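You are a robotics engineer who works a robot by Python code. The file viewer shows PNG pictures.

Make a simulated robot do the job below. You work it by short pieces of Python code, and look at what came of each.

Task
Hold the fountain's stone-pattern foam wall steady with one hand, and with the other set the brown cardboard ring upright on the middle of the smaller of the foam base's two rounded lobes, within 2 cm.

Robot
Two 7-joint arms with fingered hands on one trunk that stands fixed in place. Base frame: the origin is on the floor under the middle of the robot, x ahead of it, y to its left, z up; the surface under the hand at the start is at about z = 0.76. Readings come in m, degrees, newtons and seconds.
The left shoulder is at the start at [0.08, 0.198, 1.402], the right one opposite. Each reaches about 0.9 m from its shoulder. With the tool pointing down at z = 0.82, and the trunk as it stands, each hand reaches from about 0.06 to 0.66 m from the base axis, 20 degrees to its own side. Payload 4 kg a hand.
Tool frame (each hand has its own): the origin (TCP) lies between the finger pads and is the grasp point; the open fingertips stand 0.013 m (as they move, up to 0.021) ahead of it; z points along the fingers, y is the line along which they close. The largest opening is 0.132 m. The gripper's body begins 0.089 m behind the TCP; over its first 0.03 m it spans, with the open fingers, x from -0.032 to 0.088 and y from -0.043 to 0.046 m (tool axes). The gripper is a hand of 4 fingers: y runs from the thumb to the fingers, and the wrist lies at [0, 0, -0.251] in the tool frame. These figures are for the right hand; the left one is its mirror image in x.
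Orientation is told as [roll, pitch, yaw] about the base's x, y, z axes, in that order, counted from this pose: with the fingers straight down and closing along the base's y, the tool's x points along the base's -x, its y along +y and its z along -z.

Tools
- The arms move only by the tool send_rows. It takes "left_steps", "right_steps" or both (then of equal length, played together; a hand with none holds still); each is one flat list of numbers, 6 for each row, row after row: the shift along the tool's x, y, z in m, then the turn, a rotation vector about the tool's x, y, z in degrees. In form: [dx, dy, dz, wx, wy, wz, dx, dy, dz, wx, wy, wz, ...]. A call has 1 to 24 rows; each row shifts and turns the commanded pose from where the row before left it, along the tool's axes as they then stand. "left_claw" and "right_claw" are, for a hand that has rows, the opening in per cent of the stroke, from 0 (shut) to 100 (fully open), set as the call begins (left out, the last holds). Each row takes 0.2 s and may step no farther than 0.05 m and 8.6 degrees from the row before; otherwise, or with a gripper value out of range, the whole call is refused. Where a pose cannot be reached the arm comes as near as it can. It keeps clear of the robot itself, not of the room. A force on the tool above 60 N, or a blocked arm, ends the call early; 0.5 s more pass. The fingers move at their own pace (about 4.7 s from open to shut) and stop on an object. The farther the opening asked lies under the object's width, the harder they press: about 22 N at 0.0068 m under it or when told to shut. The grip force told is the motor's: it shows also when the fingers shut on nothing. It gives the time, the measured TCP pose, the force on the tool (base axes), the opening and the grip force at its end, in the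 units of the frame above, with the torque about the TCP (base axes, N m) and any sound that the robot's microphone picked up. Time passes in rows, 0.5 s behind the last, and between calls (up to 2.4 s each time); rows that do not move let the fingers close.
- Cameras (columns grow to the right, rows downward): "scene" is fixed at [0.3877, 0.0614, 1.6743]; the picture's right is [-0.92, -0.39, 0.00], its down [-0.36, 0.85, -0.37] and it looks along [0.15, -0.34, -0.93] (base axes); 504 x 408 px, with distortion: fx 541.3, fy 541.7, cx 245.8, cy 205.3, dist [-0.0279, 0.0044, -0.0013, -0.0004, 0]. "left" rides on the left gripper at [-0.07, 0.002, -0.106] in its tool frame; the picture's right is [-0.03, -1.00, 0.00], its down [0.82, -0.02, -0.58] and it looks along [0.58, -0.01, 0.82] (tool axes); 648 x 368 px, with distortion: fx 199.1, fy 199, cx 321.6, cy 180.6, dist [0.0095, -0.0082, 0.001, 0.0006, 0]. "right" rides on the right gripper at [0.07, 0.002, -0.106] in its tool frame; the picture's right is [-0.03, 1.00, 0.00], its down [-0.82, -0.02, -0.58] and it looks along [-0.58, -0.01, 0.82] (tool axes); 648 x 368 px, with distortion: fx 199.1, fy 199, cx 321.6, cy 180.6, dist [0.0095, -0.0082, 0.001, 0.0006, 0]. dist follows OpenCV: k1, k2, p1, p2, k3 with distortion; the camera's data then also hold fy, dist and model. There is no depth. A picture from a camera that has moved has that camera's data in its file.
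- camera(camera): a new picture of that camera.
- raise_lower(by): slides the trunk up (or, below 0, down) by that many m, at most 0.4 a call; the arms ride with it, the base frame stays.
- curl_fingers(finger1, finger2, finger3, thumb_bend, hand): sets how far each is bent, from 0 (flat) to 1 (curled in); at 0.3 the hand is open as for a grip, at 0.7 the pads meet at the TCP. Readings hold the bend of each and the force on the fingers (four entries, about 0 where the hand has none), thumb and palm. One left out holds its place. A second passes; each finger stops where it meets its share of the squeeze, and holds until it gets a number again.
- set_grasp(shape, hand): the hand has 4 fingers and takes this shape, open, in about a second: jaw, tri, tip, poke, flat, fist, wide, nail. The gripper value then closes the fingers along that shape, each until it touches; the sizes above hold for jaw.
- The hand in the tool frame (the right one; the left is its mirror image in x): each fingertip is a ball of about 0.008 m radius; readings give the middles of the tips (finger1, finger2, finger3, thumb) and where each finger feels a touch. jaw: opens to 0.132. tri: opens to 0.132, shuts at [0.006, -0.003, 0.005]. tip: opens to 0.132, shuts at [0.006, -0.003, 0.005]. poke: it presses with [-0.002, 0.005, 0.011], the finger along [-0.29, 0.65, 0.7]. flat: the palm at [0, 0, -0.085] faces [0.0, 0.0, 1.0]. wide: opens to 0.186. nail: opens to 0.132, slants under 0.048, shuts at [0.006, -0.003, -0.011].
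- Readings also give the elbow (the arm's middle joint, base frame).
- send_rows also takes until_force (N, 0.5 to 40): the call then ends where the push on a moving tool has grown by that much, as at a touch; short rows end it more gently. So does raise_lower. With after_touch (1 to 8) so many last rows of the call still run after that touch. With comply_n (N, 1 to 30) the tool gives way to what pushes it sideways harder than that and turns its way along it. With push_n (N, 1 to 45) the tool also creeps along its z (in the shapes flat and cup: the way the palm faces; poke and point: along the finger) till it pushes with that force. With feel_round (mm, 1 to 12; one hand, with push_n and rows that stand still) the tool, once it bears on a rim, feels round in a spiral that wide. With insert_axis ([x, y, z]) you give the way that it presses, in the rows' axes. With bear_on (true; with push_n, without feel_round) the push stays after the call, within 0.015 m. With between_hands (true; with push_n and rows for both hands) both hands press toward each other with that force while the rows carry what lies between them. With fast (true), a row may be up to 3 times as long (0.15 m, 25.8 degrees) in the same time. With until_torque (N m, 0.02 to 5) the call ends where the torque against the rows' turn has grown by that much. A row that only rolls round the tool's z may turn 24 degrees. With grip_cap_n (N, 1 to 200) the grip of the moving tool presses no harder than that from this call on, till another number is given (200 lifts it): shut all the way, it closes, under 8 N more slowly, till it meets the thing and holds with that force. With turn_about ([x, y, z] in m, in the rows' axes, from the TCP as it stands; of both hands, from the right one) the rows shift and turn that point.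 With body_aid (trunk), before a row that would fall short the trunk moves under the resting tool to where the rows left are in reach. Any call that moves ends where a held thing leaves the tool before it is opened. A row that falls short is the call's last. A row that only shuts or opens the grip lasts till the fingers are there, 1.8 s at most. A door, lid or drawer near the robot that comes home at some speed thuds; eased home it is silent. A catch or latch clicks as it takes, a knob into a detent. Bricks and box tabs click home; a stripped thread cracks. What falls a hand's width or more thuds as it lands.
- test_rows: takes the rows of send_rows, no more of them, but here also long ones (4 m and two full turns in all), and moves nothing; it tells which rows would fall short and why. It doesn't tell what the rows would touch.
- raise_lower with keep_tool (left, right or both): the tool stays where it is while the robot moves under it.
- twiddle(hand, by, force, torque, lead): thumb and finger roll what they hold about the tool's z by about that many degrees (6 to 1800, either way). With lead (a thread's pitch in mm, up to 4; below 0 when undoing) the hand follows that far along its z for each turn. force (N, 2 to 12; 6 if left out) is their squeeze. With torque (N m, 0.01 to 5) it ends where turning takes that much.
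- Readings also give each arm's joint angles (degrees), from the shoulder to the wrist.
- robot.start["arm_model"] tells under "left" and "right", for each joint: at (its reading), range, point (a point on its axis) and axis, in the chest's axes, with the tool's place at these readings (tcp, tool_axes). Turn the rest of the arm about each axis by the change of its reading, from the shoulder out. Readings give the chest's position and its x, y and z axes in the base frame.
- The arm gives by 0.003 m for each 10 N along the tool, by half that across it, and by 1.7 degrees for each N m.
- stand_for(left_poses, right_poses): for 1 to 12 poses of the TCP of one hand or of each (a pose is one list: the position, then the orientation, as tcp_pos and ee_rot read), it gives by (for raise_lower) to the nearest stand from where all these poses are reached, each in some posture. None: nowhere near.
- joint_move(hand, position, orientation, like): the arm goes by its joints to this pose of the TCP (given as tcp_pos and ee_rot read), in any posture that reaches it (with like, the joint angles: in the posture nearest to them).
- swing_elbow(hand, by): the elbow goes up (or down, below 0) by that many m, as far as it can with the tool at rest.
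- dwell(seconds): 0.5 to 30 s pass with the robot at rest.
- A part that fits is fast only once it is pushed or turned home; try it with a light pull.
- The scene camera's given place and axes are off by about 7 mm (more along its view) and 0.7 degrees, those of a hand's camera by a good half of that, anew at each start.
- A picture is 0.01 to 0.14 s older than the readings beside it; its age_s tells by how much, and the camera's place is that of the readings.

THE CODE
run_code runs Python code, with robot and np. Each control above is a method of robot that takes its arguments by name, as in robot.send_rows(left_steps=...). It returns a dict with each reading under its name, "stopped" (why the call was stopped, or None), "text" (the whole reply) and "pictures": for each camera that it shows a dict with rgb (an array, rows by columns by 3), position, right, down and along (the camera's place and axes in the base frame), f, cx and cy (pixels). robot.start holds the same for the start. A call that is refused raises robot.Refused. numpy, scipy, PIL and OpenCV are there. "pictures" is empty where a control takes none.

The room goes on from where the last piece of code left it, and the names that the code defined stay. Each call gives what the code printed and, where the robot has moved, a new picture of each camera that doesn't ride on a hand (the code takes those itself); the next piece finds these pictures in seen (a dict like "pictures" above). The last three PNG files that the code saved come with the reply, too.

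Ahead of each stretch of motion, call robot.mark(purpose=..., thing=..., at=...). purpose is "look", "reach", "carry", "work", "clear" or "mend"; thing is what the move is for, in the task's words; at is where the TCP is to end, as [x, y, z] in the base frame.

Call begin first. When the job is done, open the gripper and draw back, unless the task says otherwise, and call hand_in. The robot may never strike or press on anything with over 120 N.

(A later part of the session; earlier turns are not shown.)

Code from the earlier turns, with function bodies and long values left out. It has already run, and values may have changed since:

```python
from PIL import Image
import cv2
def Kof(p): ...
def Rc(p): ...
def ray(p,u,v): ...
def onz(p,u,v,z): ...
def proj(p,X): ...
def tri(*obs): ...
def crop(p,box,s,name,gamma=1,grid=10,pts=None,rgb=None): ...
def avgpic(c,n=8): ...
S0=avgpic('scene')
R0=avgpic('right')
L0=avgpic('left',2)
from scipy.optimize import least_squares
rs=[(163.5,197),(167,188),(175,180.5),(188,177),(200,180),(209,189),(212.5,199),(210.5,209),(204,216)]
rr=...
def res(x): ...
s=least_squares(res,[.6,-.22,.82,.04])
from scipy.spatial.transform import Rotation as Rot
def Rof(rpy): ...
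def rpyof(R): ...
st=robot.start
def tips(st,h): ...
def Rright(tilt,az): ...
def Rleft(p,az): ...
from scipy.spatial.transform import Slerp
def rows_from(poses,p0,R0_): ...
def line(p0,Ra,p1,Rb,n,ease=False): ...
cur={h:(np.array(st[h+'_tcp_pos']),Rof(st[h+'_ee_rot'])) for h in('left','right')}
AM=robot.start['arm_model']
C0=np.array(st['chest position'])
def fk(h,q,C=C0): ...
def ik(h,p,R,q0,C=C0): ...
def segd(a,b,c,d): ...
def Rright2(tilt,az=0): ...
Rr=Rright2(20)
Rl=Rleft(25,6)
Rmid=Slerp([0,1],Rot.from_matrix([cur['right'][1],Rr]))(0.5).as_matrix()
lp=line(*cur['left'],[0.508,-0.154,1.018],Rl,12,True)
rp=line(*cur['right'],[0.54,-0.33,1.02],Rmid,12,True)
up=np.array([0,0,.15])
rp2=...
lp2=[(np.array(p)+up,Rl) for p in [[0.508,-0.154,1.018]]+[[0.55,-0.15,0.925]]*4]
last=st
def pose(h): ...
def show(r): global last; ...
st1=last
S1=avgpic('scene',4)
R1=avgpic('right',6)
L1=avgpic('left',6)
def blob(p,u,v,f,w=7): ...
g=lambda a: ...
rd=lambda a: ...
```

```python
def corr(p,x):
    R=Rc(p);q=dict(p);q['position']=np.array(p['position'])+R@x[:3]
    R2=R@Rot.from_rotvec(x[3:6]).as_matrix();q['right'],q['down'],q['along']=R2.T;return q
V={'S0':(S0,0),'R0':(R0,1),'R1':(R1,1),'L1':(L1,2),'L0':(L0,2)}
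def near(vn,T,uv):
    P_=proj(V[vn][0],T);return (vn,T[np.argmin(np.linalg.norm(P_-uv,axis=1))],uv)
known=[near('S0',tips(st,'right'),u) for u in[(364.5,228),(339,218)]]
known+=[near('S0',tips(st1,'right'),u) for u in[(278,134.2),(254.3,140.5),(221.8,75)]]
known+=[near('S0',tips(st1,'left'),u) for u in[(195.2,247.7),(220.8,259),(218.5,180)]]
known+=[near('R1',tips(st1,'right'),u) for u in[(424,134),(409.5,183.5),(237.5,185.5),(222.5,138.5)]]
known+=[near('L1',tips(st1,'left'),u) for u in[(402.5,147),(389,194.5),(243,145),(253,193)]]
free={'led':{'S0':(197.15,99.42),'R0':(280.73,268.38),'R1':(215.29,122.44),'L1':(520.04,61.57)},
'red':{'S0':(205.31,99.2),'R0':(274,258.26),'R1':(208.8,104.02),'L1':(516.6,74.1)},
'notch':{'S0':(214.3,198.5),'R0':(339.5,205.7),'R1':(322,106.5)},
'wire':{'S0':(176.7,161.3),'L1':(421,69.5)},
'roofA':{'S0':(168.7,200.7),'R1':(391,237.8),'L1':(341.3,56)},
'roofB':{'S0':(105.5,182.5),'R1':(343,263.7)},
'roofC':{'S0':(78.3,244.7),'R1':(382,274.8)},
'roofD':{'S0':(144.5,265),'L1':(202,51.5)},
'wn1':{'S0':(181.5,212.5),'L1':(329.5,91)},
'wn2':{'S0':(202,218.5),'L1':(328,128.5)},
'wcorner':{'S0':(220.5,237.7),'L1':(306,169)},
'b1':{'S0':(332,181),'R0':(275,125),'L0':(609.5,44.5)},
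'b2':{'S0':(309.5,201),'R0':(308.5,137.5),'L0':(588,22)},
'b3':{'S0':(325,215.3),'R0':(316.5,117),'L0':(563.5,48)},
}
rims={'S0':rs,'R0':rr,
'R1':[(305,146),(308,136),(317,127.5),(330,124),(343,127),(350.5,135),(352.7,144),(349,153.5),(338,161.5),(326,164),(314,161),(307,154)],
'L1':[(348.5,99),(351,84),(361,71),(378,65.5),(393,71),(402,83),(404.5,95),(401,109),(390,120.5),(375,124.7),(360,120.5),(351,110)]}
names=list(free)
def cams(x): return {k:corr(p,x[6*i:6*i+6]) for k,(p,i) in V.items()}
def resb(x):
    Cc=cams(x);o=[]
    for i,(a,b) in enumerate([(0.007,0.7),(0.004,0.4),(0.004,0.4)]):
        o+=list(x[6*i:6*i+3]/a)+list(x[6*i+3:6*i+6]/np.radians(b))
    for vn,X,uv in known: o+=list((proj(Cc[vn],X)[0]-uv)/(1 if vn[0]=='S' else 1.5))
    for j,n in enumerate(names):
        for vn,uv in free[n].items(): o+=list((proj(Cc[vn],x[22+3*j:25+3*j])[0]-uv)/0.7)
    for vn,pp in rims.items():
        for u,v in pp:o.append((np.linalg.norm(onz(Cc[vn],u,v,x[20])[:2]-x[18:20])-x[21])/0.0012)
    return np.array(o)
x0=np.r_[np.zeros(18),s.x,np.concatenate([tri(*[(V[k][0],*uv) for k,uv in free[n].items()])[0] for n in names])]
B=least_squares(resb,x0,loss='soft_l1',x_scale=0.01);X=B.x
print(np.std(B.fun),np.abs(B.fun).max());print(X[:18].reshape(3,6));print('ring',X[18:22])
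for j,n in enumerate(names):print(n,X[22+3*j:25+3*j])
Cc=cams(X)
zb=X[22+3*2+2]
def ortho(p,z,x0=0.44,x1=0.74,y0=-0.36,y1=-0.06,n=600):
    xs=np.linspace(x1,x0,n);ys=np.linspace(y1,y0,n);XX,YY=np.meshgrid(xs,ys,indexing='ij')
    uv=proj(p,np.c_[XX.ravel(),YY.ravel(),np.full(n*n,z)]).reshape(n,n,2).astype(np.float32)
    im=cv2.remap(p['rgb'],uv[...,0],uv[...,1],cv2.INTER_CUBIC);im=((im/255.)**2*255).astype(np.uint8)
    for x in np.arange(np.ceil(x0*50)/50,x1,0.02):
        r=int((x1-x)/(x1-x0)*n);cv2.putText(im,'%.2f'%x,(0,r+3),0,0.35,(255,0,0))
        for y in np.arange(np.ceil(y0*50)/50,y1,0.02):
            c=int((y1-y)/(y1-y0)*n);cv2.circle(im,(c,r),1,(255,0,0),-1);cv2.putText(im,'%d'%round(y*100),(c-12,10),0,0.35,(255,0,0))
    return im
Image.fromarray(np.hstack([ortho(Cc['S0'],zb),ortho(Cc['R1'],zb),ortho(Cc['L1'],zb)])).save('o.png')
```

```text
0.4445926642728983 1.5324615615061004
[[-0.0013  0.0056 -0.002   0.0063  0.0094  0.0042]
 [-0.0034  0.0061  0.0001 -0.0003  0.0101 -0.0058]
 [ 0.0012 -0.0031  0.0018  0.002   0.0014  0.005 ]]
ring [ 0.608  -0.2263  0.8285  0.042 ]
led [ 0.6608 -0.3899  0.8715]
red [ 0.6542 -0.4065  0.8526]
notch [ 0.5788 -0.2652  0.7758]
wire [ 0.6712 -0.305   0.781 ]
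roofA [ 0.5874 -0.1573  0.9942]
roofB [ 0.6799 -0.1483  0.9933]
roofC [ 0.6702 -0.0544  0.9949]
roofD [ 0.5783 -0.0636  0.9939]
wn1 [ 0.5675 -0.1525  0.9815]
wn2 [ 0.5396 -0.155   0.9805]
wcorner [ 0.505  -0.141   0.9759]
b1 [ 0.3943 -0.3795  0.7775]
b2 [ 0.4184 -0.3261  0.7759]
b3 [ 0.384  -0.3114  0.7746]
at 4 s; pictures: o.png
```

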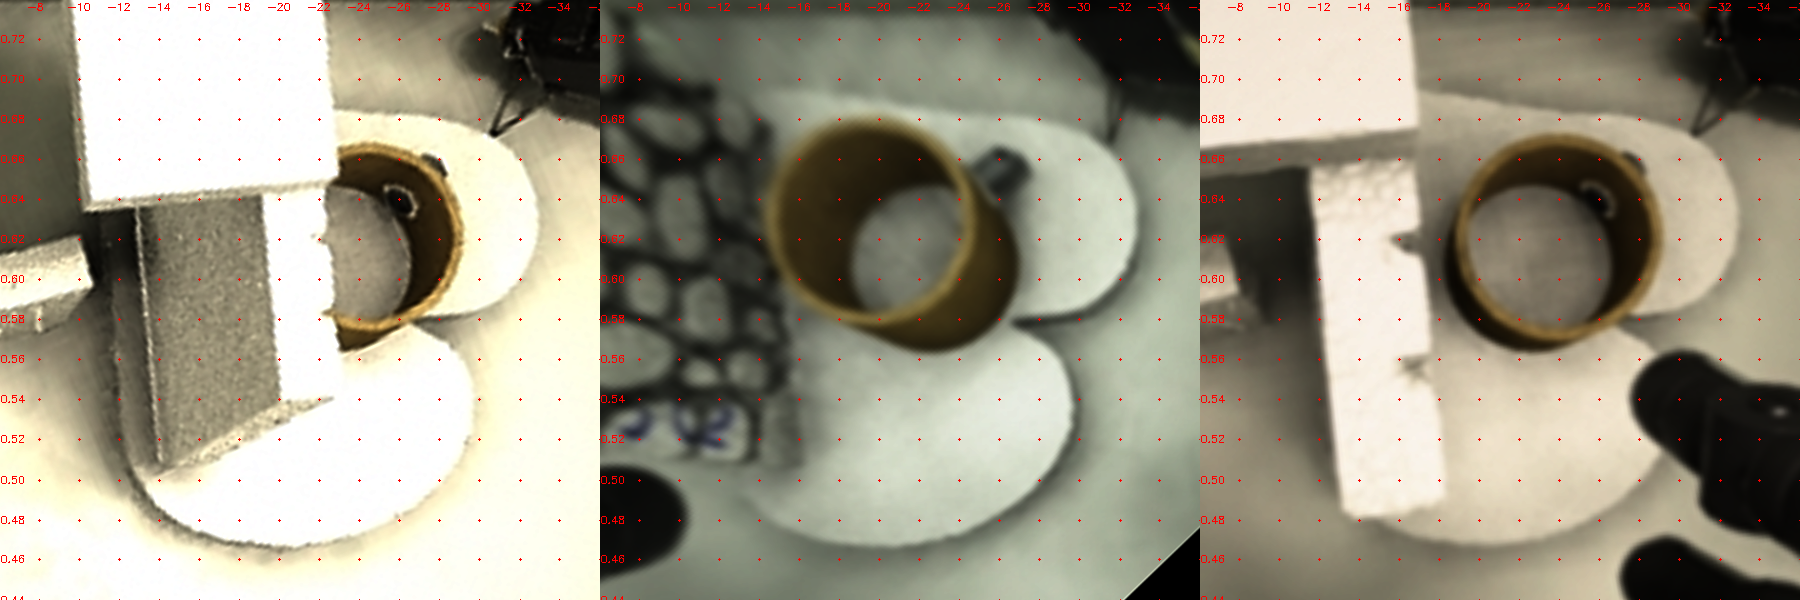

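```python
for u,v in [(306,166),(306,130),(307,70),(334.5,165),(335.5,140),(337.5,105),(338,70)]: print(onz(Cc['L1'],u,v,0.979))
lob=[onz(Cc['S0'],u,v,zb)[:2] for u,v in [(167,171),(177,162),(185,158),(193,157),(203,159),(212,165),(217.5,174),(218.5,182),(216.5,190)]]
lob+=[onz(Cc['L1'],u,v,zb)[:2] for u,v in [(400,60),(412,64.5),(421,70),(427,80),(428.7,90),(427,102),(420,115),(410,121),(400,122.3)]]
lob=np.array(lob);sl=least_squares(lambda x:np.linalg.norm(lob-x[:2],axis=1)-x[2],[.63,-.28,.05]);print('lobe',sl.x,np.std(sl.fun))
robot.mark(purpose='reach',thing='brown cardboard ring',at=[0.54,-0.33,0.881])
show(robot.raise_lower(by=-0.14,keep_tool='left'))
st2=last
R2=corr(avgpic('right',6),X[6:12]);L2=corr(avgpic('left',6),X[12:18])
th=np.linspace(0,2*np.pi,24,endpoint=False)
def circ(c,z,r): return np.c_[c[0]+r*np.cos(th),c[1]+r*np.sin(th),np.full(len(th),z)]
ov=np.vstack([circ(X[18:20],X[20],X[21]),circ(sl.x[:2],zb,sl.x[2])])
crop(R2,(150,0,500,300),4,'r.png',grid=20,pts=proj(R2,ov))
crop(L2,(150,0,500,300),4,'l.png',grid=20,pts=proj(L2,ov))
```

```text
[ 0.508  -0.1408  0.979 ]
[ 0.5367 -0.1377  0.979 ]
[ 0.5807 -0.1337  0.979 ]
[ 0.5116 -0.164   0.979 ]
[ 0.5318 -0.1621  0.979 ]
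[ 0.5586 -0.1601  0.979 ]
[ 0.5837 -0.157   0.979 ]
lobe [ 0.631  -0.2793  0.0504] 0.0011172757032936653
stopped: None
time_s: 8.1
left_tcp_pos: [0.507, -0.1534, 1.0198]
left_ee_rot: [-0.1, -24.9, 6.1]
left_ft_force: [-0.1, -0.3, -0.5]
left_torque: [0.0, 0.0, -0.01]
left_grip_width: 0.0804
left_grasp_force: 0.1
left_shape: jaw
left_bend: [0.46, 0.46, 0.46, 0.47]
left_finger forces: [0.0, 0.0, 0.0, 0.0, 0.0, 0.1]
left_fingertips: [[-0.0181, 0.047, 0.0053], [0.0188, 0.0489, 0.0065], [0.018, -0.048, 0.006], [-0.0179, -0.0482, 0.0062]]
left_joint angles: [-48.4, 11.6, 56.6, 53.7, 109.9, 133.6, -93.5]
left_elbow: [0.2134, 0.0444, 1.1196]
right_tcp_pos: [0.5414, -0.3301, 0.9144]
right_ee_rot: [4.5, -9.8, 44.0]
right_ft_force: [-0.3, 0.2, 0.5]
right_torque: [-0.01, 0.0, -0.02]
right_grip_width: 0.1047
right_grasp_force: 0.2
right_shape: jaw
right_bend: [0.38, 0.38, 0.38, 0.38]
right_finger forces: [0.1, 0.0, 0.0, 0.0, 0.0, 0.0]
right_fingertips: [[0.0176, 0.0608, 0.0053], [-0.0176, 0.0612, 0.0054], [-0.0183, -0.061, 0.0042], [0.0176, -0.0609, 0.0056]]
right_joint angles: [21.7, 6.2, 49.6, 56.4, 133.2, 145.8, -30.2]
right_elbow: [0.2455, -0.2631, 1.0809]
right hand out of reach, approached as far as the arm can: row 1
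trunk travel left (down, up): [-0.723, 0.117]
chest position: [0.0028, -0.0018, 1.3132]
chest axes: [[1.0, 0.0, -0.0023], [0.0, 1.0, 0.0015], [0.0023, -0.0015, 1.0]]
at 8 s; pictures: scene, r.png, l.png
```

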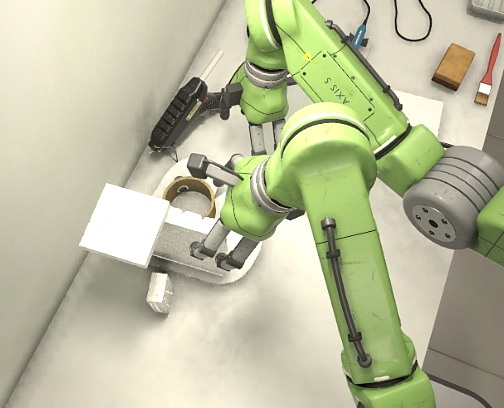

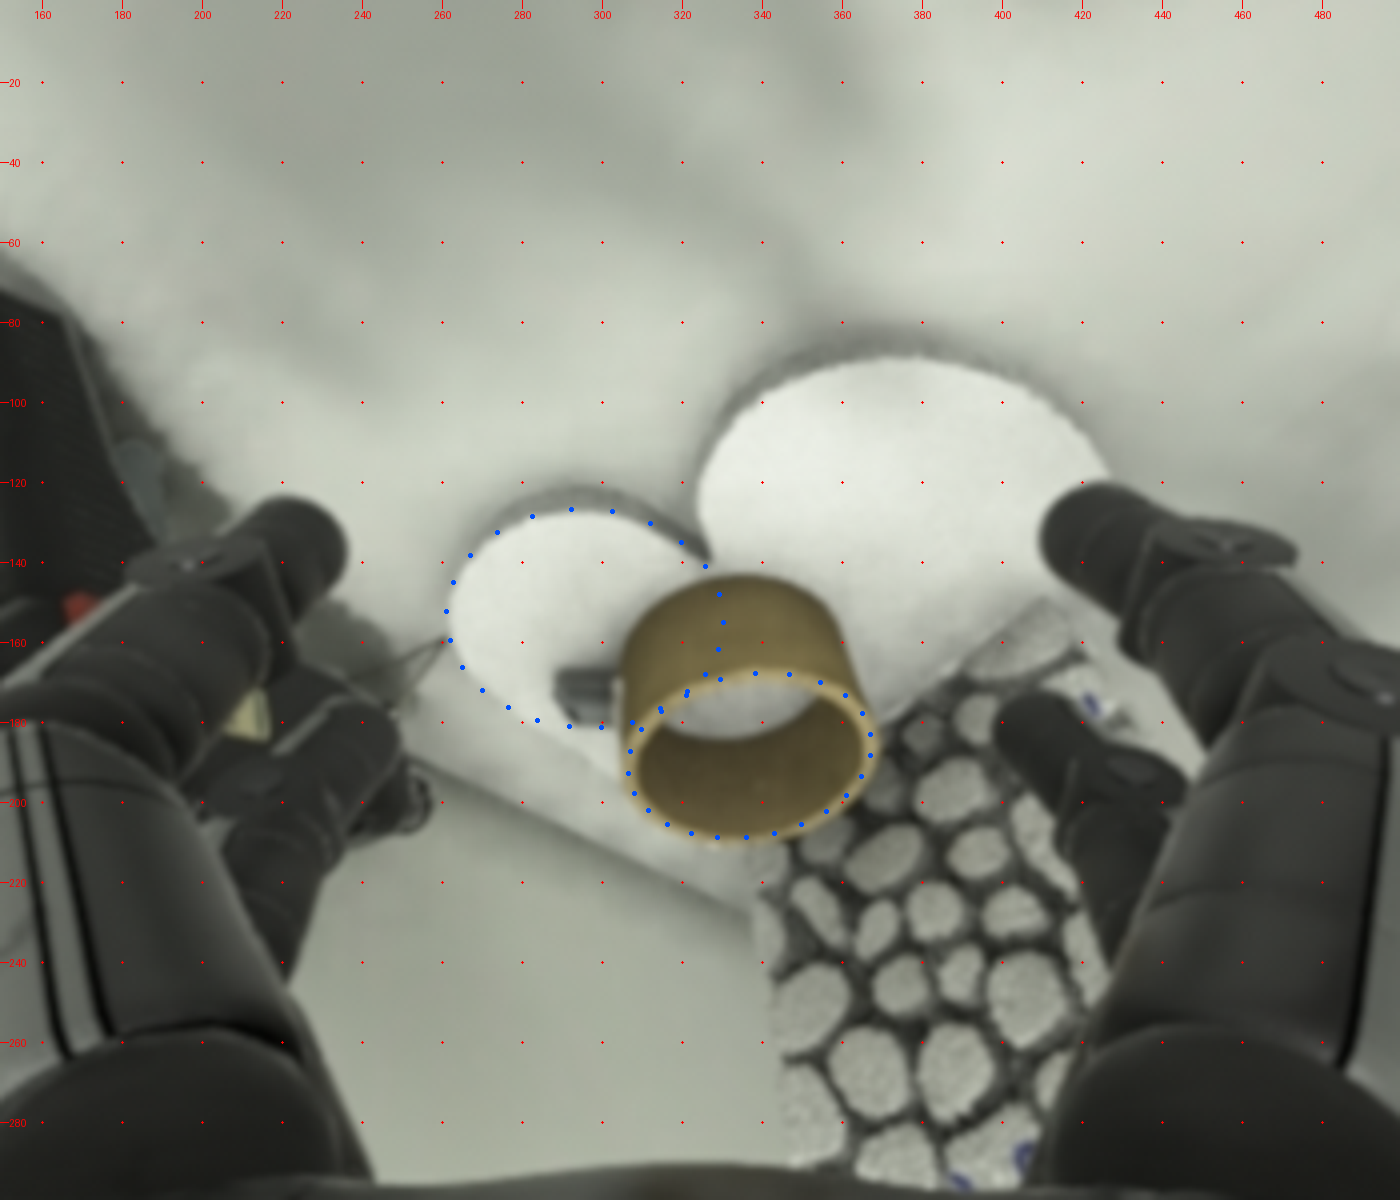

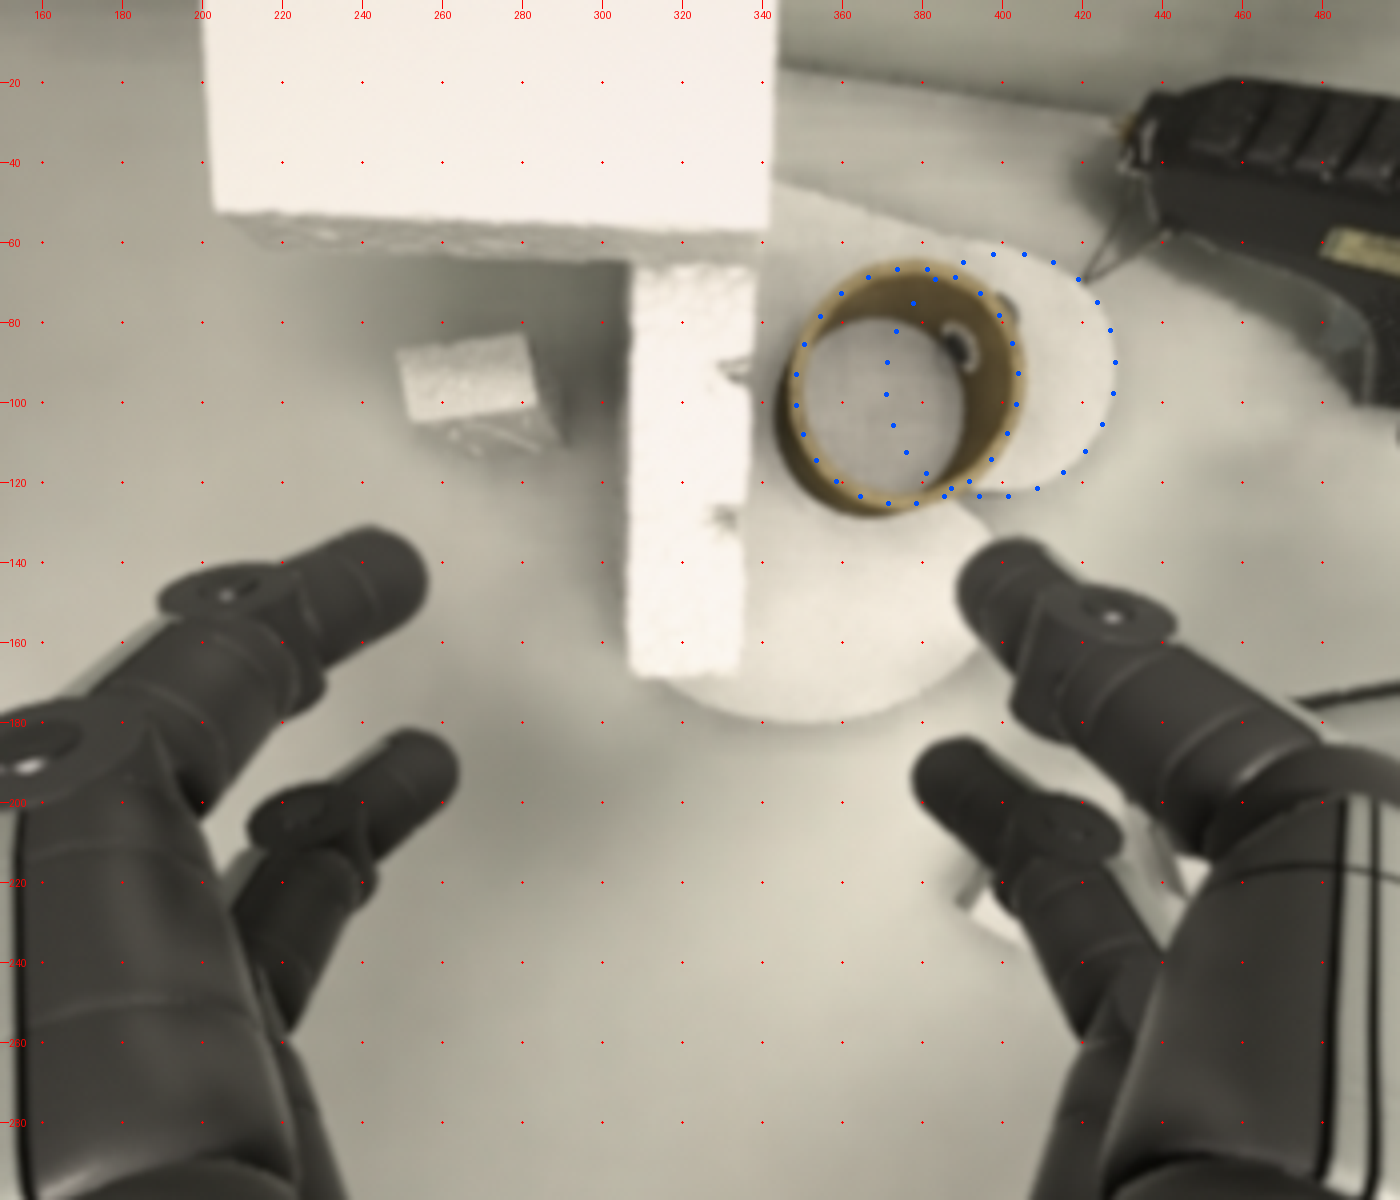

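```python
def toolpt(p,s_,h,u,v,xt):
    R=Rof(s_[h+'_ee_rot']);t=np.array(s_[h+'_tcp_pos']);o,d=ray(p,u,v);o=R.T@(o-t);d=R.T@d;return o+d*(xt-o[0])/d[0]
for u,v in[(427.5,154),(206,148),(156,191)]:print('L2',toolpt(L2,st2,'left',u,v,-0.028))
for u,v in[(470,155),(179,150),(156,191)]:print('L0',toolpt(Cc['L0'],st,'left',u,v,-0.028))
for u,v in[(456,135.5),(196,140.5),(495.5,173)]:print('R2',toolpt(R2,st2,'right',u,v,0.028))
print(robot.test_rows(right_steps=[0.]*6,left_steps=[0.]*6)['text']);print(tips(last,'right'))
Rl=Rleft(25,5.5)
for tilt in (15,20):
  Rr=Rright2(tilt)
  rp2=[(np.array(p),Rr) for p in ([0.57,-0.24,0.862],[0.57,-0.225,0.815],[0.58,-0.25,0.83],[0.593,-0.277,0.812],[0.593,-0.295,0.865],[0.53,-0.32,0.92])]
  lp2=[(np.array(p),Rl) for p in [[0.54,-0.1495,0.942]]*6]
  print(robot.test_rows(right_steps=rows_from(rp2,*pose('right')),left_steps=rows_from(lp2,*pose('left')))['text'])
  C=np.array(last['chest position'])
  ql,e=ik('left',lp2[0][0],Rl,np.array(last['left_joint angles']),C);pl,_,PL=fk('left',ql,C)
  for p,_ in rp2:
    q,e=ik('right',p,Rr,np.array([15,30,32,40,150,130,-60.]),C);pr,_,PR=fk('right',q,C)
    print(q.round(0),round(e,3),PR[5],'gap',round(segd(PR[3],PR[5],PL[5],pl),3),'hand-knuckle',round(segd(PR[5],pr,pl+Rl@[-.018,-.064,-.045],pl+Rl@[.018,-.064,-.045]),3))
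```

```text
L2 [-0.028  -0.05   -0.0186]
L2 [-0.028   0.0564 -0.0166]
L2 [-0.028   0.0579 -0.0499]
L0 [-0.028  -0.0677 -0.0218]
L0 [-0.028   0.0662 -0.0218]
L0 [-0.028   0.0566 -0.0517]
R2 [ 0.028   0.0649 -0.0182]
R2 [ 0.028  -0.0605 -0.0193]
R2 [ 0.028   0.0604 -0.0512]
every row is in reach
left fingertips at the last pose, as now bent (base frame): [[0.521, -0.105, 1.024], [0.489, -0.107, 1.007], [0.499, -0.203, 1.008], [0.531, -0.199, 1.023]]
right fingertips at the last pose, as now bent (base frame): [[0.484, -0.299, 0.912], [0.51, -0.274, 0.918], [0.595, -0.36, 0.909], [0.57, -0.385, 0.901]]
[[ 0.4866 -0.2982  0.9109]
 [ 0.5113 -0.2738  0.9168]
 [ 0.5975 -0.36    0.9087]
 [ 0.5721 -0.3843  0.9012]]
every row is in reach
left fingertips at the last pose, as now bent (base frame): [[0.555, -0.101, 0.946], [0.522, -0.103, 0.93], [0.531, -0.199, 0.93], [0.564, -0.196, 0.945]]
right fingertips at the last pose, as now bent (base frame): [[0.467, -0.337, 0.911], [0.467, -0.302, 0.92], [0.589, -0.302, 0.921], [0.589, -0.336, 0.91]]
[ 12.  13.  39.  49. 147. 132. -57.] 0.0 [ 0.57   -0.3051  1.1048] gap 0.123 hand-knuckle 0.065
[ 11.  13.  36.  45. 154. 120. -50.] 0.0 [ 0.57   -0.2901  1.0578] gap 0.116 hand-knuckle 0.062
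[ 13.  17.  35.  44. 152. 123. -54.] 0.0 [ 0.58   -0.3151  1.0728] gap 0.131 hand-knuckle 0.085
[ 16.  24.  29.  37. 156. 116. -54.] 0.0 [ 0.593  -0.3421  1.0548] gap 0.147 hand-knuckle 0.118
[ 17.  24.  33.  41. 149. 129. -61.] 0.0 [ 0.593  -0.3601  1.1078] gap 0.153 hand-knuckle 0.122
[ 23.  10.  45.  56. 126. 159. -86.] 0.0 [ 0.5299 -0.3851  1.1628] gap 0.178 hand-knuckle 0.116
every row is in reach
left fingertips at the last pose, as now bent (base frame): [[0.555, -0.101, 0.946], [0.522, -0.103, 0.93], [0.531, -0.199, 0.93], [0.564, -0.196, 0.945]]
right fingertips at the last pose, as now bent (base frame): [[0.467, -0.336, 0.91], [0.467, -0.302, 0.922], [0.589, -0.302, 0.922], [0.589, -0.335, 0.909]]
[ 15.  15.  38.  48. 151. 132. -59.] 0.0 [ 0.57   -0.326   1.0982] gap 0.138 hand-knuckle 0.074
[ 13.  15.  35.  44. 159. 120. -52.] 0.0 [ 0.57   -0.311   1.0512] gap 0.132 hand-knuckle 0.076
[ 15.  19.  33.  42. 157. 123. -56.] 0.0 [ 0.58   -0.336   1.0662] gap 0.145 hand-knuckle 0.096
[ 18.  27.  27.  34. 161. 116. -56.] 0.0 [ 0.593  -0.363   1.0482] gap 0.159 hand-knuckle 0.13
[ 20.  26.  31.  39. 153. 129. -63.] 0.0 [ 0.593  -0.381   1.1012] gap 0.165 hand-knuckle 0.129
[ 25.  12.  44.  54. 129. 161. -88.] 0.0 [ 0.5299 -0.406   1.1562] gap 0.191 hand-knuckle 0.118
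at 8 s; pictures: scene
```

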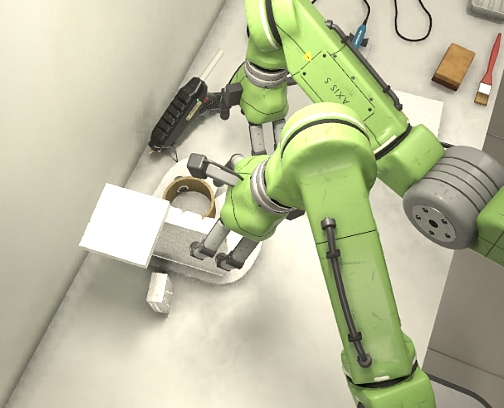

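```python
Lg=np.array([0.539,-0.1496,0.942])
robot.mark(purpose='reach',thing="fountain's stone-pattern foam wall",at=list(map(float,Lg)))
show(robot.send_rows(left_steps=rows_from(line(*pose('left'),Lg,Rl,7,True),*pose('left')),left_claw=36))
L3=corr(avgpic('left',3),X[12:18]);R3=corr(avgpic('right',3),X[6:12])
crop(L3,(0,0,648,368),2,'l.png',grid=50,pts=proj(L3,tips(last,'left')))
print(tips(last,'left'))
```

```text
stopped: None
time_s: 9.8
left_tcp_pos: [0.5388, -0.1512, 0.9448]
left_ee_rot: [0.2, -24.7, 5.4]
left_ft_force: [-0.5, -0.8, 0.8]
left_torque: [-0.01, -0.03, 0.0]
left_grip_width: 0.0469
left_grasp_force: 0.1
left_shape: jaw
left_bend: [0.56, 0.56, 0.56, 0.56]
left_finger forces: [0.0, 0.0, 0.1, 0.0, 0.0, 0.0]
left_fingertips: [[-0.0176, 0.0312, 0.0049], [0.0187, 0.0315, 0.0051], [0.0173, -0.0321, 0.0045], [-0.0178, -0.0319, 0.0066]]
left_joint angles: [-45.4, 15.0, 42.9, 54.2, 121.4, 117.5, -83.2]
left_elbow: [0.225, 0.0502, 1.0923]
right_tcp_pos: [0.5415, -0.33, 0.9143]
right_ee_rot: [4.4, -9.8, 44.0]
right_ft_force: [-0.3, 0.5, 0.8]
right_torque: [-0.01, -0.01, -0.01]
right_grip_width: 0.1047
right_grasp_force: 0.0
right_shape: jaw
right_bend: [0.38, 0.38, 0.38, 0.38]
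right_finger forces: [0.0, 0.0, 0.0, 0.1, 0.1, 0.1]
right_fingertips: [[0.0176, 0.0608, 0.0053], [-0.0176, 0.0612, 0.0054], [-0.0183, -0.061, 0.0042], [0.0176, -0.0609, 0.0056]]
right_joint angles: [21.7, 6.2, 49.6, 56.4, 133.2, 145.8, -30.2]
right_elbow: [0.2455, -0.2631, 1.0809]
left joints allow a turn about the tool's z of: [100.0, -260.0]
trunk travel left (down, up): [-0.723, 0.117]
chest position: [0.0031, -0.0017, 1.3132]
chest axes: [[1.0, 0.0, -0.0025], [0.0, 1.0, 0.0015], [0.0025, -0.0015, 1.0]]
[[ 0.5538 -0.1184  0.9478]
 [ 0.521  -0.1212  0.9325]
 [ 0.5281 -0.1844  0.9334]
 [ 0.5607 -0.1811  0.9461]]
at 10 s; pictures: scene, l.png
```

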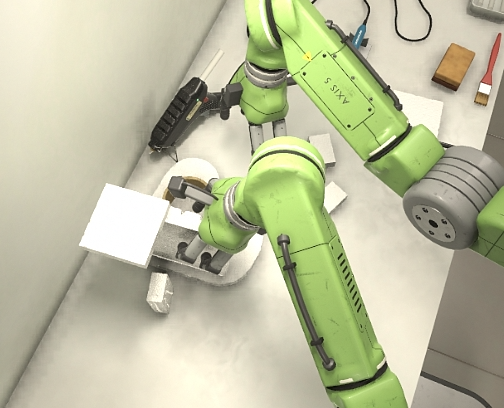

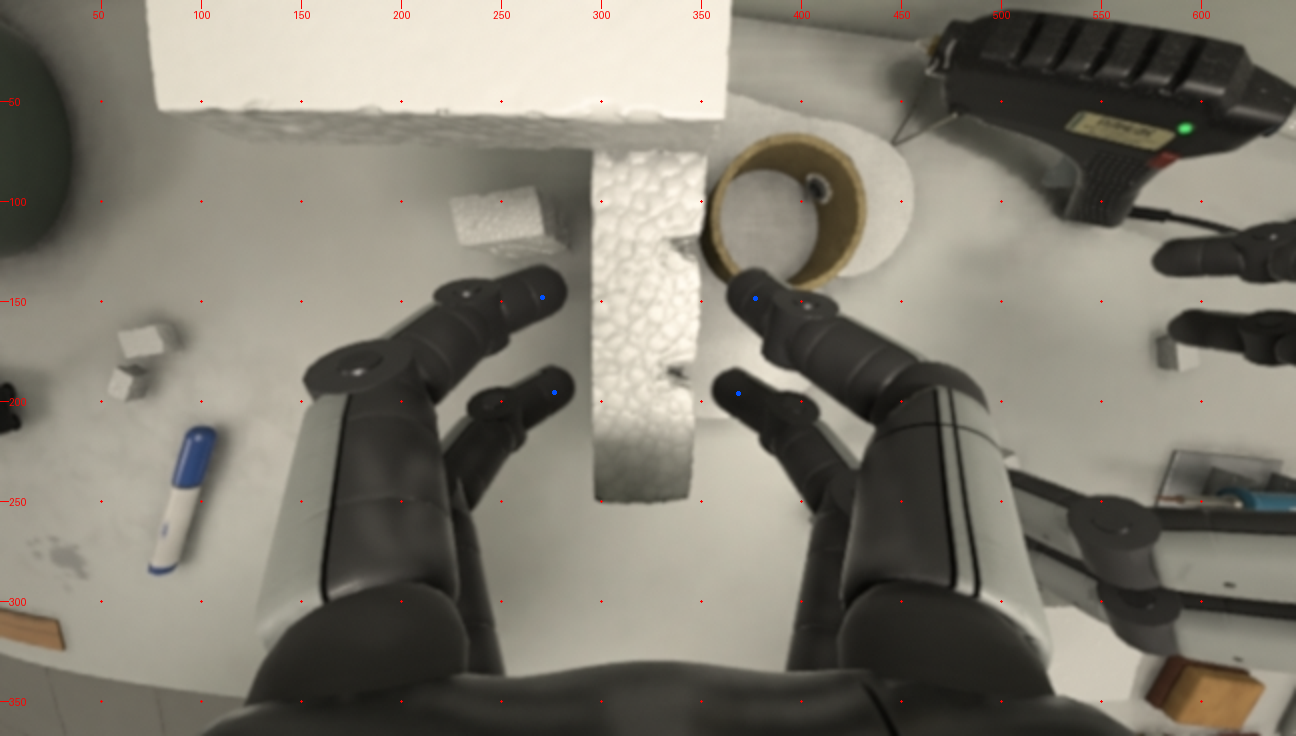

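```python
robot.mark(purpose='work',thing="fountain's stone-pattern foam wall",at=[0.539,-0.150,0.945])
show(robot.send_rows(left_steps=[0,0.001,0,0,0,0]+[0.]*6*5,left_claw=0,grip_cap_n=8))
L4=corr(avgpic('left',3),X[12:18])
crop(L4,(0,0,648,368),2,'l.png',grid=50)
Rr=Rright2(18);Rg=np.array([0.570,-0.226,0.815]);Rpre=Rg-0.058*Rr[:,2]
if last['stopped'] is None and 0.015<last['left_grip_width']<0.03:
    robot.mark(purpose='reach',thing='brown cardboard ring',at=list(map(float,Rpre)))
    show(robot.send_rows(right_steps=rows_from(line(*pose('right'),Rpre,Rr,11,True),*pose('right')),right_claw=26))
    R4=corr(avgpic('right',4),X[6:12]);L4=corr(avgpic('left',3),X[12:18])
    crop(R4,(150,0,500,300),4,'r.png',grid=20,pts=proj(R4,np.vstack([ov,tips(last,'right')])))
    crop(L4,(0,0,648,368),2,'l.png',grid=50,pts=proj(L4,np.vstack([ov,tips(last,'right')])))
    print(tips(last,'right'))
```

```text
stopped: None
time_s: 11.4
left_tcp_pos: [0.5402, -0.1492, 0.9413]
left_ee_rot: [0.1, -24.7, 5.4]
left_ft_force: [-0.3, 0.4, 0.7]
left_mean force: [0.06, 0.14, 0.05]
left_torque: [0.0, 0.0, -0.06]
left_grip_width: 0.0213
left_grasp_force: 7.3
left_shape: jaw
left_bend: [0.64, 0.63, 0.63, 0.63]
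left_finger forces: [3.0, 1.7, 1.9, 0.0, 3.1, 0.0]
left_fingertips: [[-0.0179, 0.0188, 0.0047], [0.0182, 0.0195, 0.0055], [0.0175, -0.0188, 0.0049], [-0.0182, -0.0198, 0.0053]]
left_touch: [[-0.0185, 0.0118, 0.0053], [0.0174, 0.012, 0.0047], [0.0174, -0.0122, 0.0048], [-0.0183, -0.0124, 0.0046]]
left_joint angles: [-45.3, 14.8, 42.9, 54.4, 121.5, 117.3, -83.2]
left_elbow: [0.2225, 0.0526, 1.091]
right_tcp_pos: [0.5414, -0.33, 0.9143]
right_ee_rot: [4.5, -9.8, 44.0]
right_ft_force: [1.0, -0.3, 0.0]
right_mean force: [0.09, -0.02, 0.06]
right_torque: [-0.02, -0.02, -0.02]
right_grip_width: 0.1047
right_grasp_force: 0.1
right_shape: jaw
right_bend: [0.38, 0.38, 0.38, 0.38]
right_finger forces: [0.0, 0.1, 0.1, 0.1, 0.0, 0.0]
right_fingertips: [[0.0176, 0.0608, 0.0053], [-0.0176, 0.0612, 0.0054], [-0.0183, -0.061, 0.0042], [0.0176, -0.0609, 0.0056]]
right_joint angles: [21.7, 6.2, 49.6, 56.4, 133.2, 145.7, -30.2]
right_elbow: [0.2455, -0.2631, 1.0809]
left joints allow a turn about the tool's z of: [100.0, -260.0]
trunk travel left (down, up): [-0.723, 0.117]
chest position: [0.0028, -0.0017, 1.3132]
chest axes: [[1.0, 0.0, -0.0023], [0.0, 1.0, 0.0015], [0.0023, -0.0015, 1.0]]
stopped: None
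time_s: 14.1
left_tcp_pos: [0.5405, -0.1492, 0.9411]
left_ee_rot: [0.1, -24.7, 5.4]
left_ft_force: [-0.5, 0.7, -0.1]
left_torque: [-0.04, -0.04, -0.04]
left_grip_width: 0.0204
left_grasp_force: 7.9
left_shape: jaw
left_bend: [0.64, 0.64, 0.64, 0.64]
left_finger forces: [7.3, 5.9, 5.7, 0.0, 7.4, 0.1]
left_fingertips: [[-0.0179, 0.0188, 0.0047], [0.018, 0.0181, 0.0054], [0.018, -0.0184, 0.0049], [-0.0183, -0.0182, 0.0047]]
left_touch: [[-0.0181, 0.0118, 0.0047], [0.0182, 0.0116, 0.0049], [0.0183, -0.0127, 0.0048], [-0.0176, -0.0116, 0.0051]]
left_joint angles: [-45.4, 14.7, 42.9, 54.5, 121.5, 117.2, -83.1]
left_elbow: [0.2225, 0.0526, 1.091]
right_tcp_pos: [0.568, -0.2442, 0.8689]
right_ee_rot: [-0.2, -18.2, 90.3]
right_ft_force: [0.0, -0.3, -0.4]
right_torque: [-0.01, -0.04, -0.01]
right_grip_width: 0.0337
right_grasp_force: 0.1
right_shape: jaw
right_bend: [0.6, 0.6, 0.6, 0.6]
right_finger forces: [0.1, 0.0, 0.0, 0.0, 0.1, 0.0]
right_fingertips: [[0.0184, 0.025, 0.0047], [-0.0179, 0.0254, 0.0052], [-0.0175, -0.0253, 0.0042], [0.0175, -0.0254, 0.0048]]
right_joint angles: [14.3, 13.0, 41.0, 48.3, 148.4, 134.3, -59.8]
right_elbow: [0.2687, -0.2483, 1.082]
right joints allow a turn about the tool's z of: [240.0, -120.0]
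trunk travel left (down, up): [-0.723, 0.117]
chest position: [0.0033, -0.0016, 1.3132]
chest axes: [[1.0, 0.0, -0.0027], [0.0, 1.0, 0.0014], [0.0027, -0.0014, 1.0]]
[[ 0.5431 -0.2603  0.8586]
 [ 0.5425 -0.2257  0.8695]
 [ 0.5932 -0.2262  0.8705]
 [ 0.5935 -0.2592  0.859 ]]
at 14 s; pictures: scene, r.png, l.png
```

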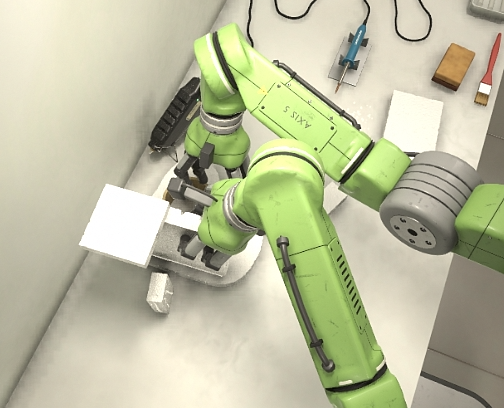

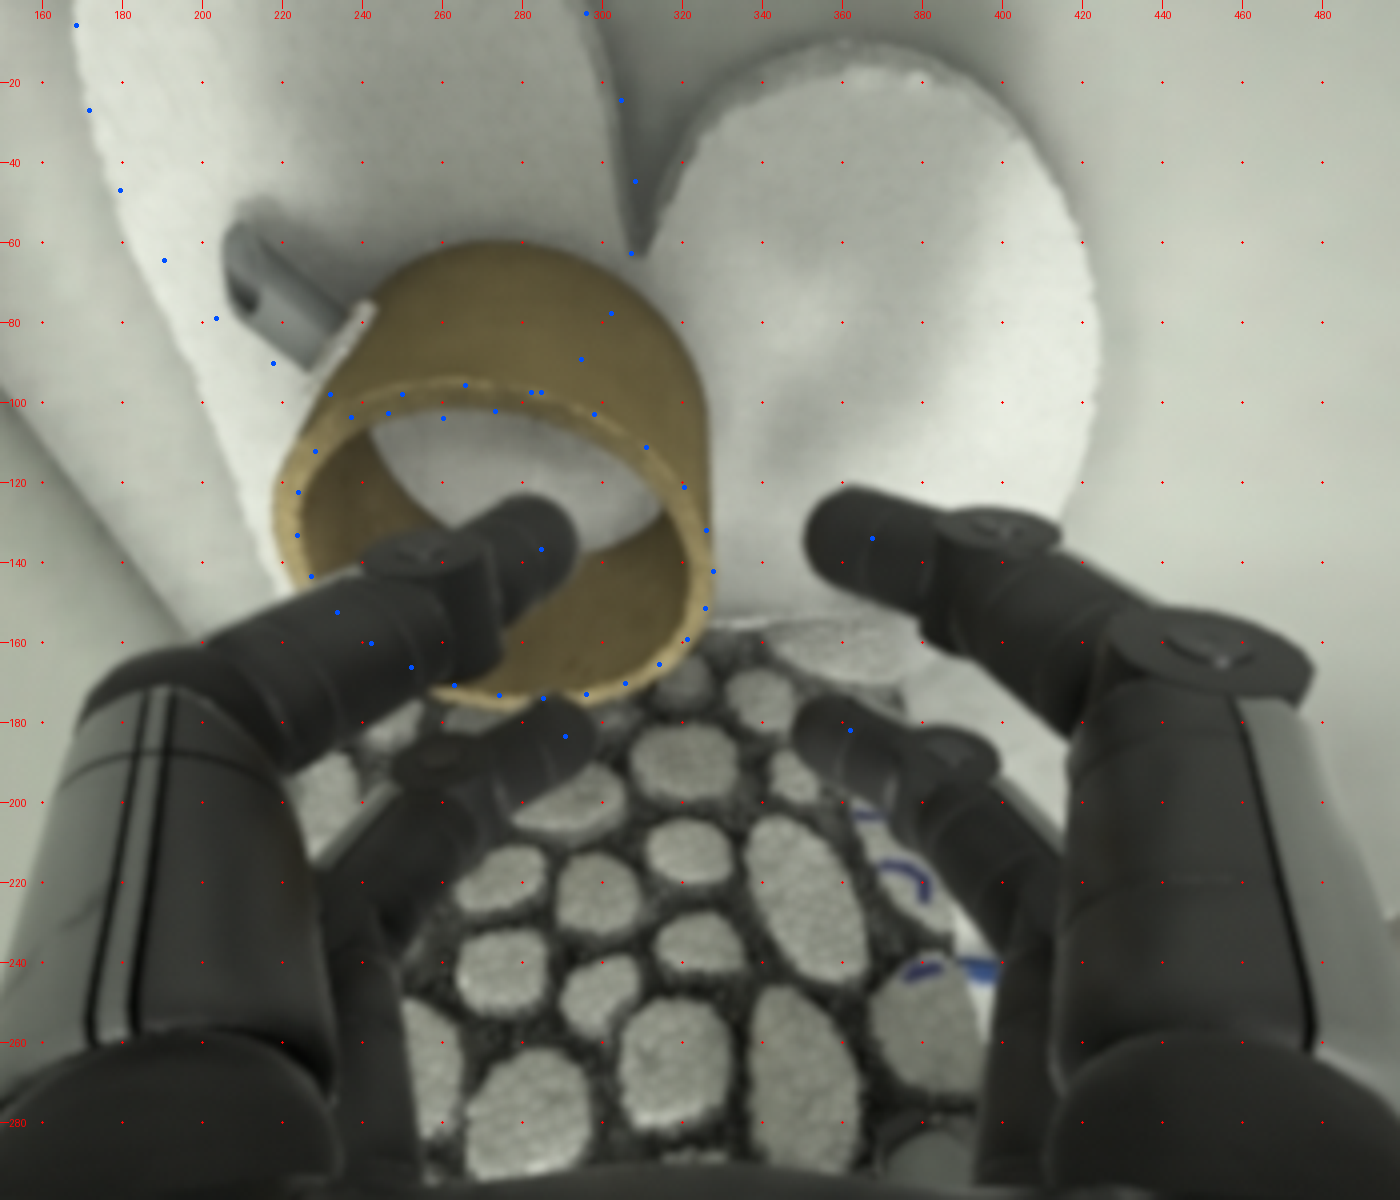

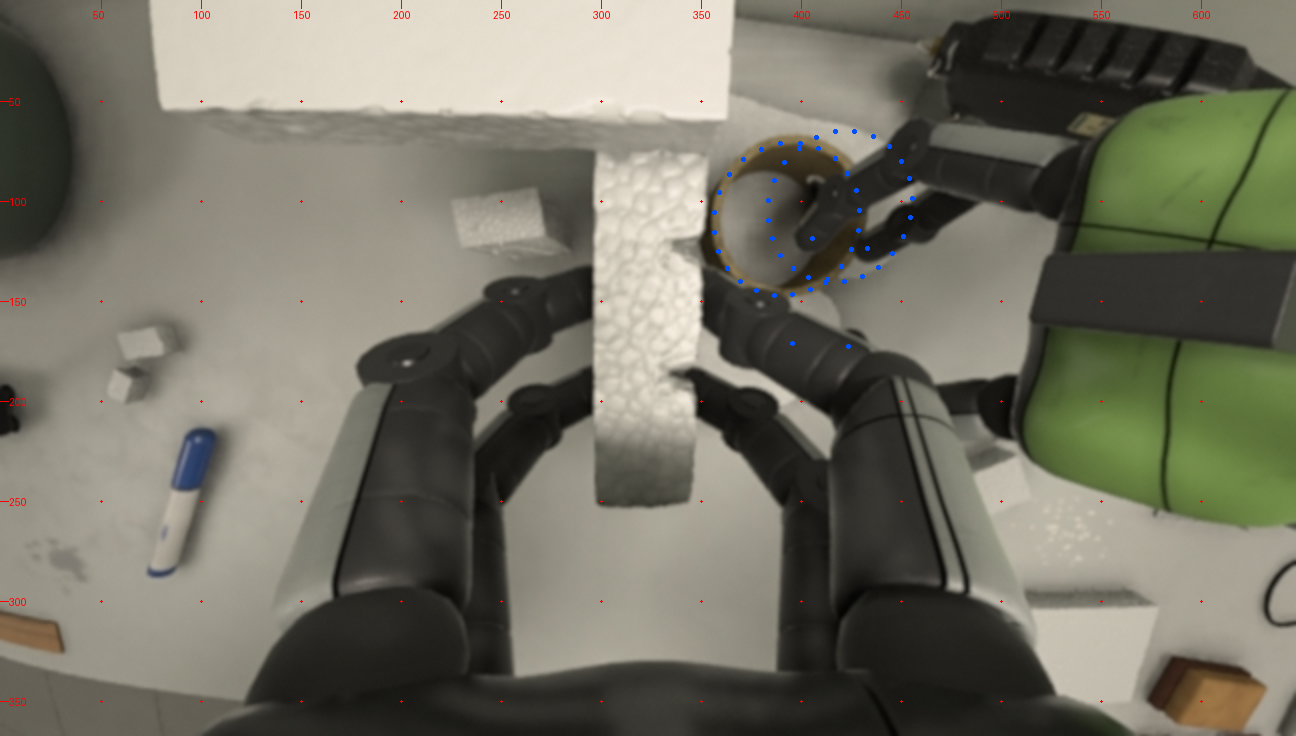

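```python
Rg=np.array([0.571,-0.226,0.814])
robot.mark(purpose='reach',thing='brown cardboard ring',at=list(map(float,Rg)))
show(robot.send_rows(right_steps=rows_from(line(*pose('right'),Rg,Rr,7,True),*pose('right'))))
if last['stopped'] is None and max(last['right_finger forces'])<1 and np.linalg.norm(last['right_ft_force'])<3:
    show(robot.send_rows(right_steps=[0.]*6*7,right_claw=0,grip_cap_n=8))
R5=corr(avgpic('right',4),X[6:12]);L5=corr(avgpic('left',3),X[12:18])
crop(R5,(0,0,648,368),2,'r.png',grid=50,pts=proj(R5,np.vstack([ov,tips(last,'right')])))
crop(L5,(280,20,520,220),5,'l.png',grid=20,pts=proj(L5,ov))
```

```text
stopped: None
time_s: 15.8
left_tcp_pos: [0.5404, -0.1493, 0.941]
left_ee_rot: [0.1, -24.7, 5.4]
left_ft_force: [0.3, -0.5, -0.7]
left_torque: [-0.03, -0.01, 0.0]
left_grip_width: 0.0208
left_grasp_force: 7.9
left_shape: jaw
left_bend: [0.64, 0.64, 0.64, 0.64]
left_finger forces: [8.5, 5.7, 5.6, 0.1, 8.6, 0.0]
left_fingertips: [[-0.0179, 0.0188, 0.0047], [0.018, 0.0181, 0.0054], [0.018, -0.0184, 0.0049], [-0.0178, -0.0162, 0.0044]]
left_touch: [[-0.0187, 0.012, 0.0053], [0.0175, 0.0119, 0.0051], [0.0177, -0.0119, 0.0052], [-0.0182, -0.011, 0.0056]]
left_joint angles: [-45.4, 14.7, 42.9, 54.5, 121.5, 117.3, -83.1]
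left_elbow: [0.2225, 0.0526, 1.091]
right_tcp_pos: [0.5716, -0.2258, 0.8152]
right_ee_rot: [0.3, -17.6, 89.9]
right_ft_force: [-0.4, -0.1, 0.2]
right_torque: [0.02, 0.03, -0.02]
right_grip_width: 0.034
right_grasp_force: 0.0
right_shape: jaw
right_bend: [0.6, 0.6, 0.6, 0.6]
right_finger forces: [0.0, 0.1, 0.0, 0.0, 0.0, 0.0]
right_fingertips: [[0.0184, 0.025, 0.0047], [-0.0179, 0.0254, 0.0052], [-0.0175, -0.0253, 0.0042], [0.0175, -0.0254, 0.0048]]
right_joint angles: [11.9, 15.5, 32.2, 47.6, 155.0, 122.5, -52.1]
right_elbow: [0.267, -0.2356, 1.068]
right joints allow a turn about the tool's z of: [220.0, -120.0]
trunk travel left (down, up): [-0.723, 0.117]
chest position: [0.0033, -0.0016, 1.3132]
chest axes: [[1.0, 0.0, -0.0026], [0.0, 1.0, 0.0014], [0.0026, -0.0014, 1.0]]
stopped: None
time_s: 18.8
left_tcp_pos: [0.5403, -0.1492, 0.9411]
left_ee_rot: [0.1, -24.6, 5.5]
left_ft_force: [-0.4, -0.5, -0.5]
left_mean force: [-0.06, -0.03, 0.06]
left_torque: [0.01, 0.03, -0.03]
left_grip_width: 0.0208
left_grasp_force: 8.6
left_shape: jaw
left_bend: [0.64, 0.64, 0.64, 0.64]
left_finger forces: [8.0, 5.8, 5.3, 0.0, 8.6, 0.1]
left_fingertips: [[-0.0179, 0.0188, 0.0047], [0.018, 0.0181, 0.0054], [0.018, -0.0184, 0.0049], [-0.0178, -0.0162, 0.0044]]
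left_touch: [[-0.0179, 0.0125, 0.0059], [0.0176, 0.0118, 0.0047], [0.0178, -0.0119, 0.0056], [-0.0182, -0.0117, 0.0045]]
left_joint angles: [-45.3, 14.8, 42.9, 54.4, 121.5, 117.3, -83.2]
left_elbow: [0.2237, 0.0526, 1.0916]
right_tcp_pos: [0.5715, -0.2258, 0.8152]
right_ee_rot: [0.3, -17.6, 89.9]
right_ft_force: [-0.7, 0.1, 0.1]
right_mean force: [0.02, -0.1, -0.03]
right_torque: [0.0, 0.02, -0.02]
right_grip_width: 0.0038
right_grasp_force: 7.6
right_shape: jaw
right_bend: [0.7, 0.69, 0.69, 0.68]
right_finger forces: [7.2, 7.4, 7.2, 0.1, 7.0, 0.0]
right_fingertips: [[0.0185, 0.0095, 0.0049], [-0.0182, 0.0084, 0.005], [-0.0185, -0.0095, 0.0043], [0.0173, -0.0099, 0.0059]]
right_touch: [[0.0164, 0.0038, 0.0058], [-0.0165, 0.0042, 0.0046], [-0.0207, -0.0041, 0.0057], [0.0215, -0.0052, 0.0041]]
right_joint angles: [11.9, 15.4, 32.2, 47.7, 155.0, 122.5, -52.1]
right_elbow: [0.2691, -0.24, 1.0646]
right joints allow a turn about the tool's z of: [220.0, -120.0]
trunk travel left (down, up): [-0.723, 0.117]
chest position: [0.0033, -0.0015, 1.3132]
chest axes: [[1.0, 0.0, -0.0026], [0.0, 1.0, 0.0013], [0.0026, -0.0013, 1.0]]
at 19 s; pictures: scene, r.png, l.png
```

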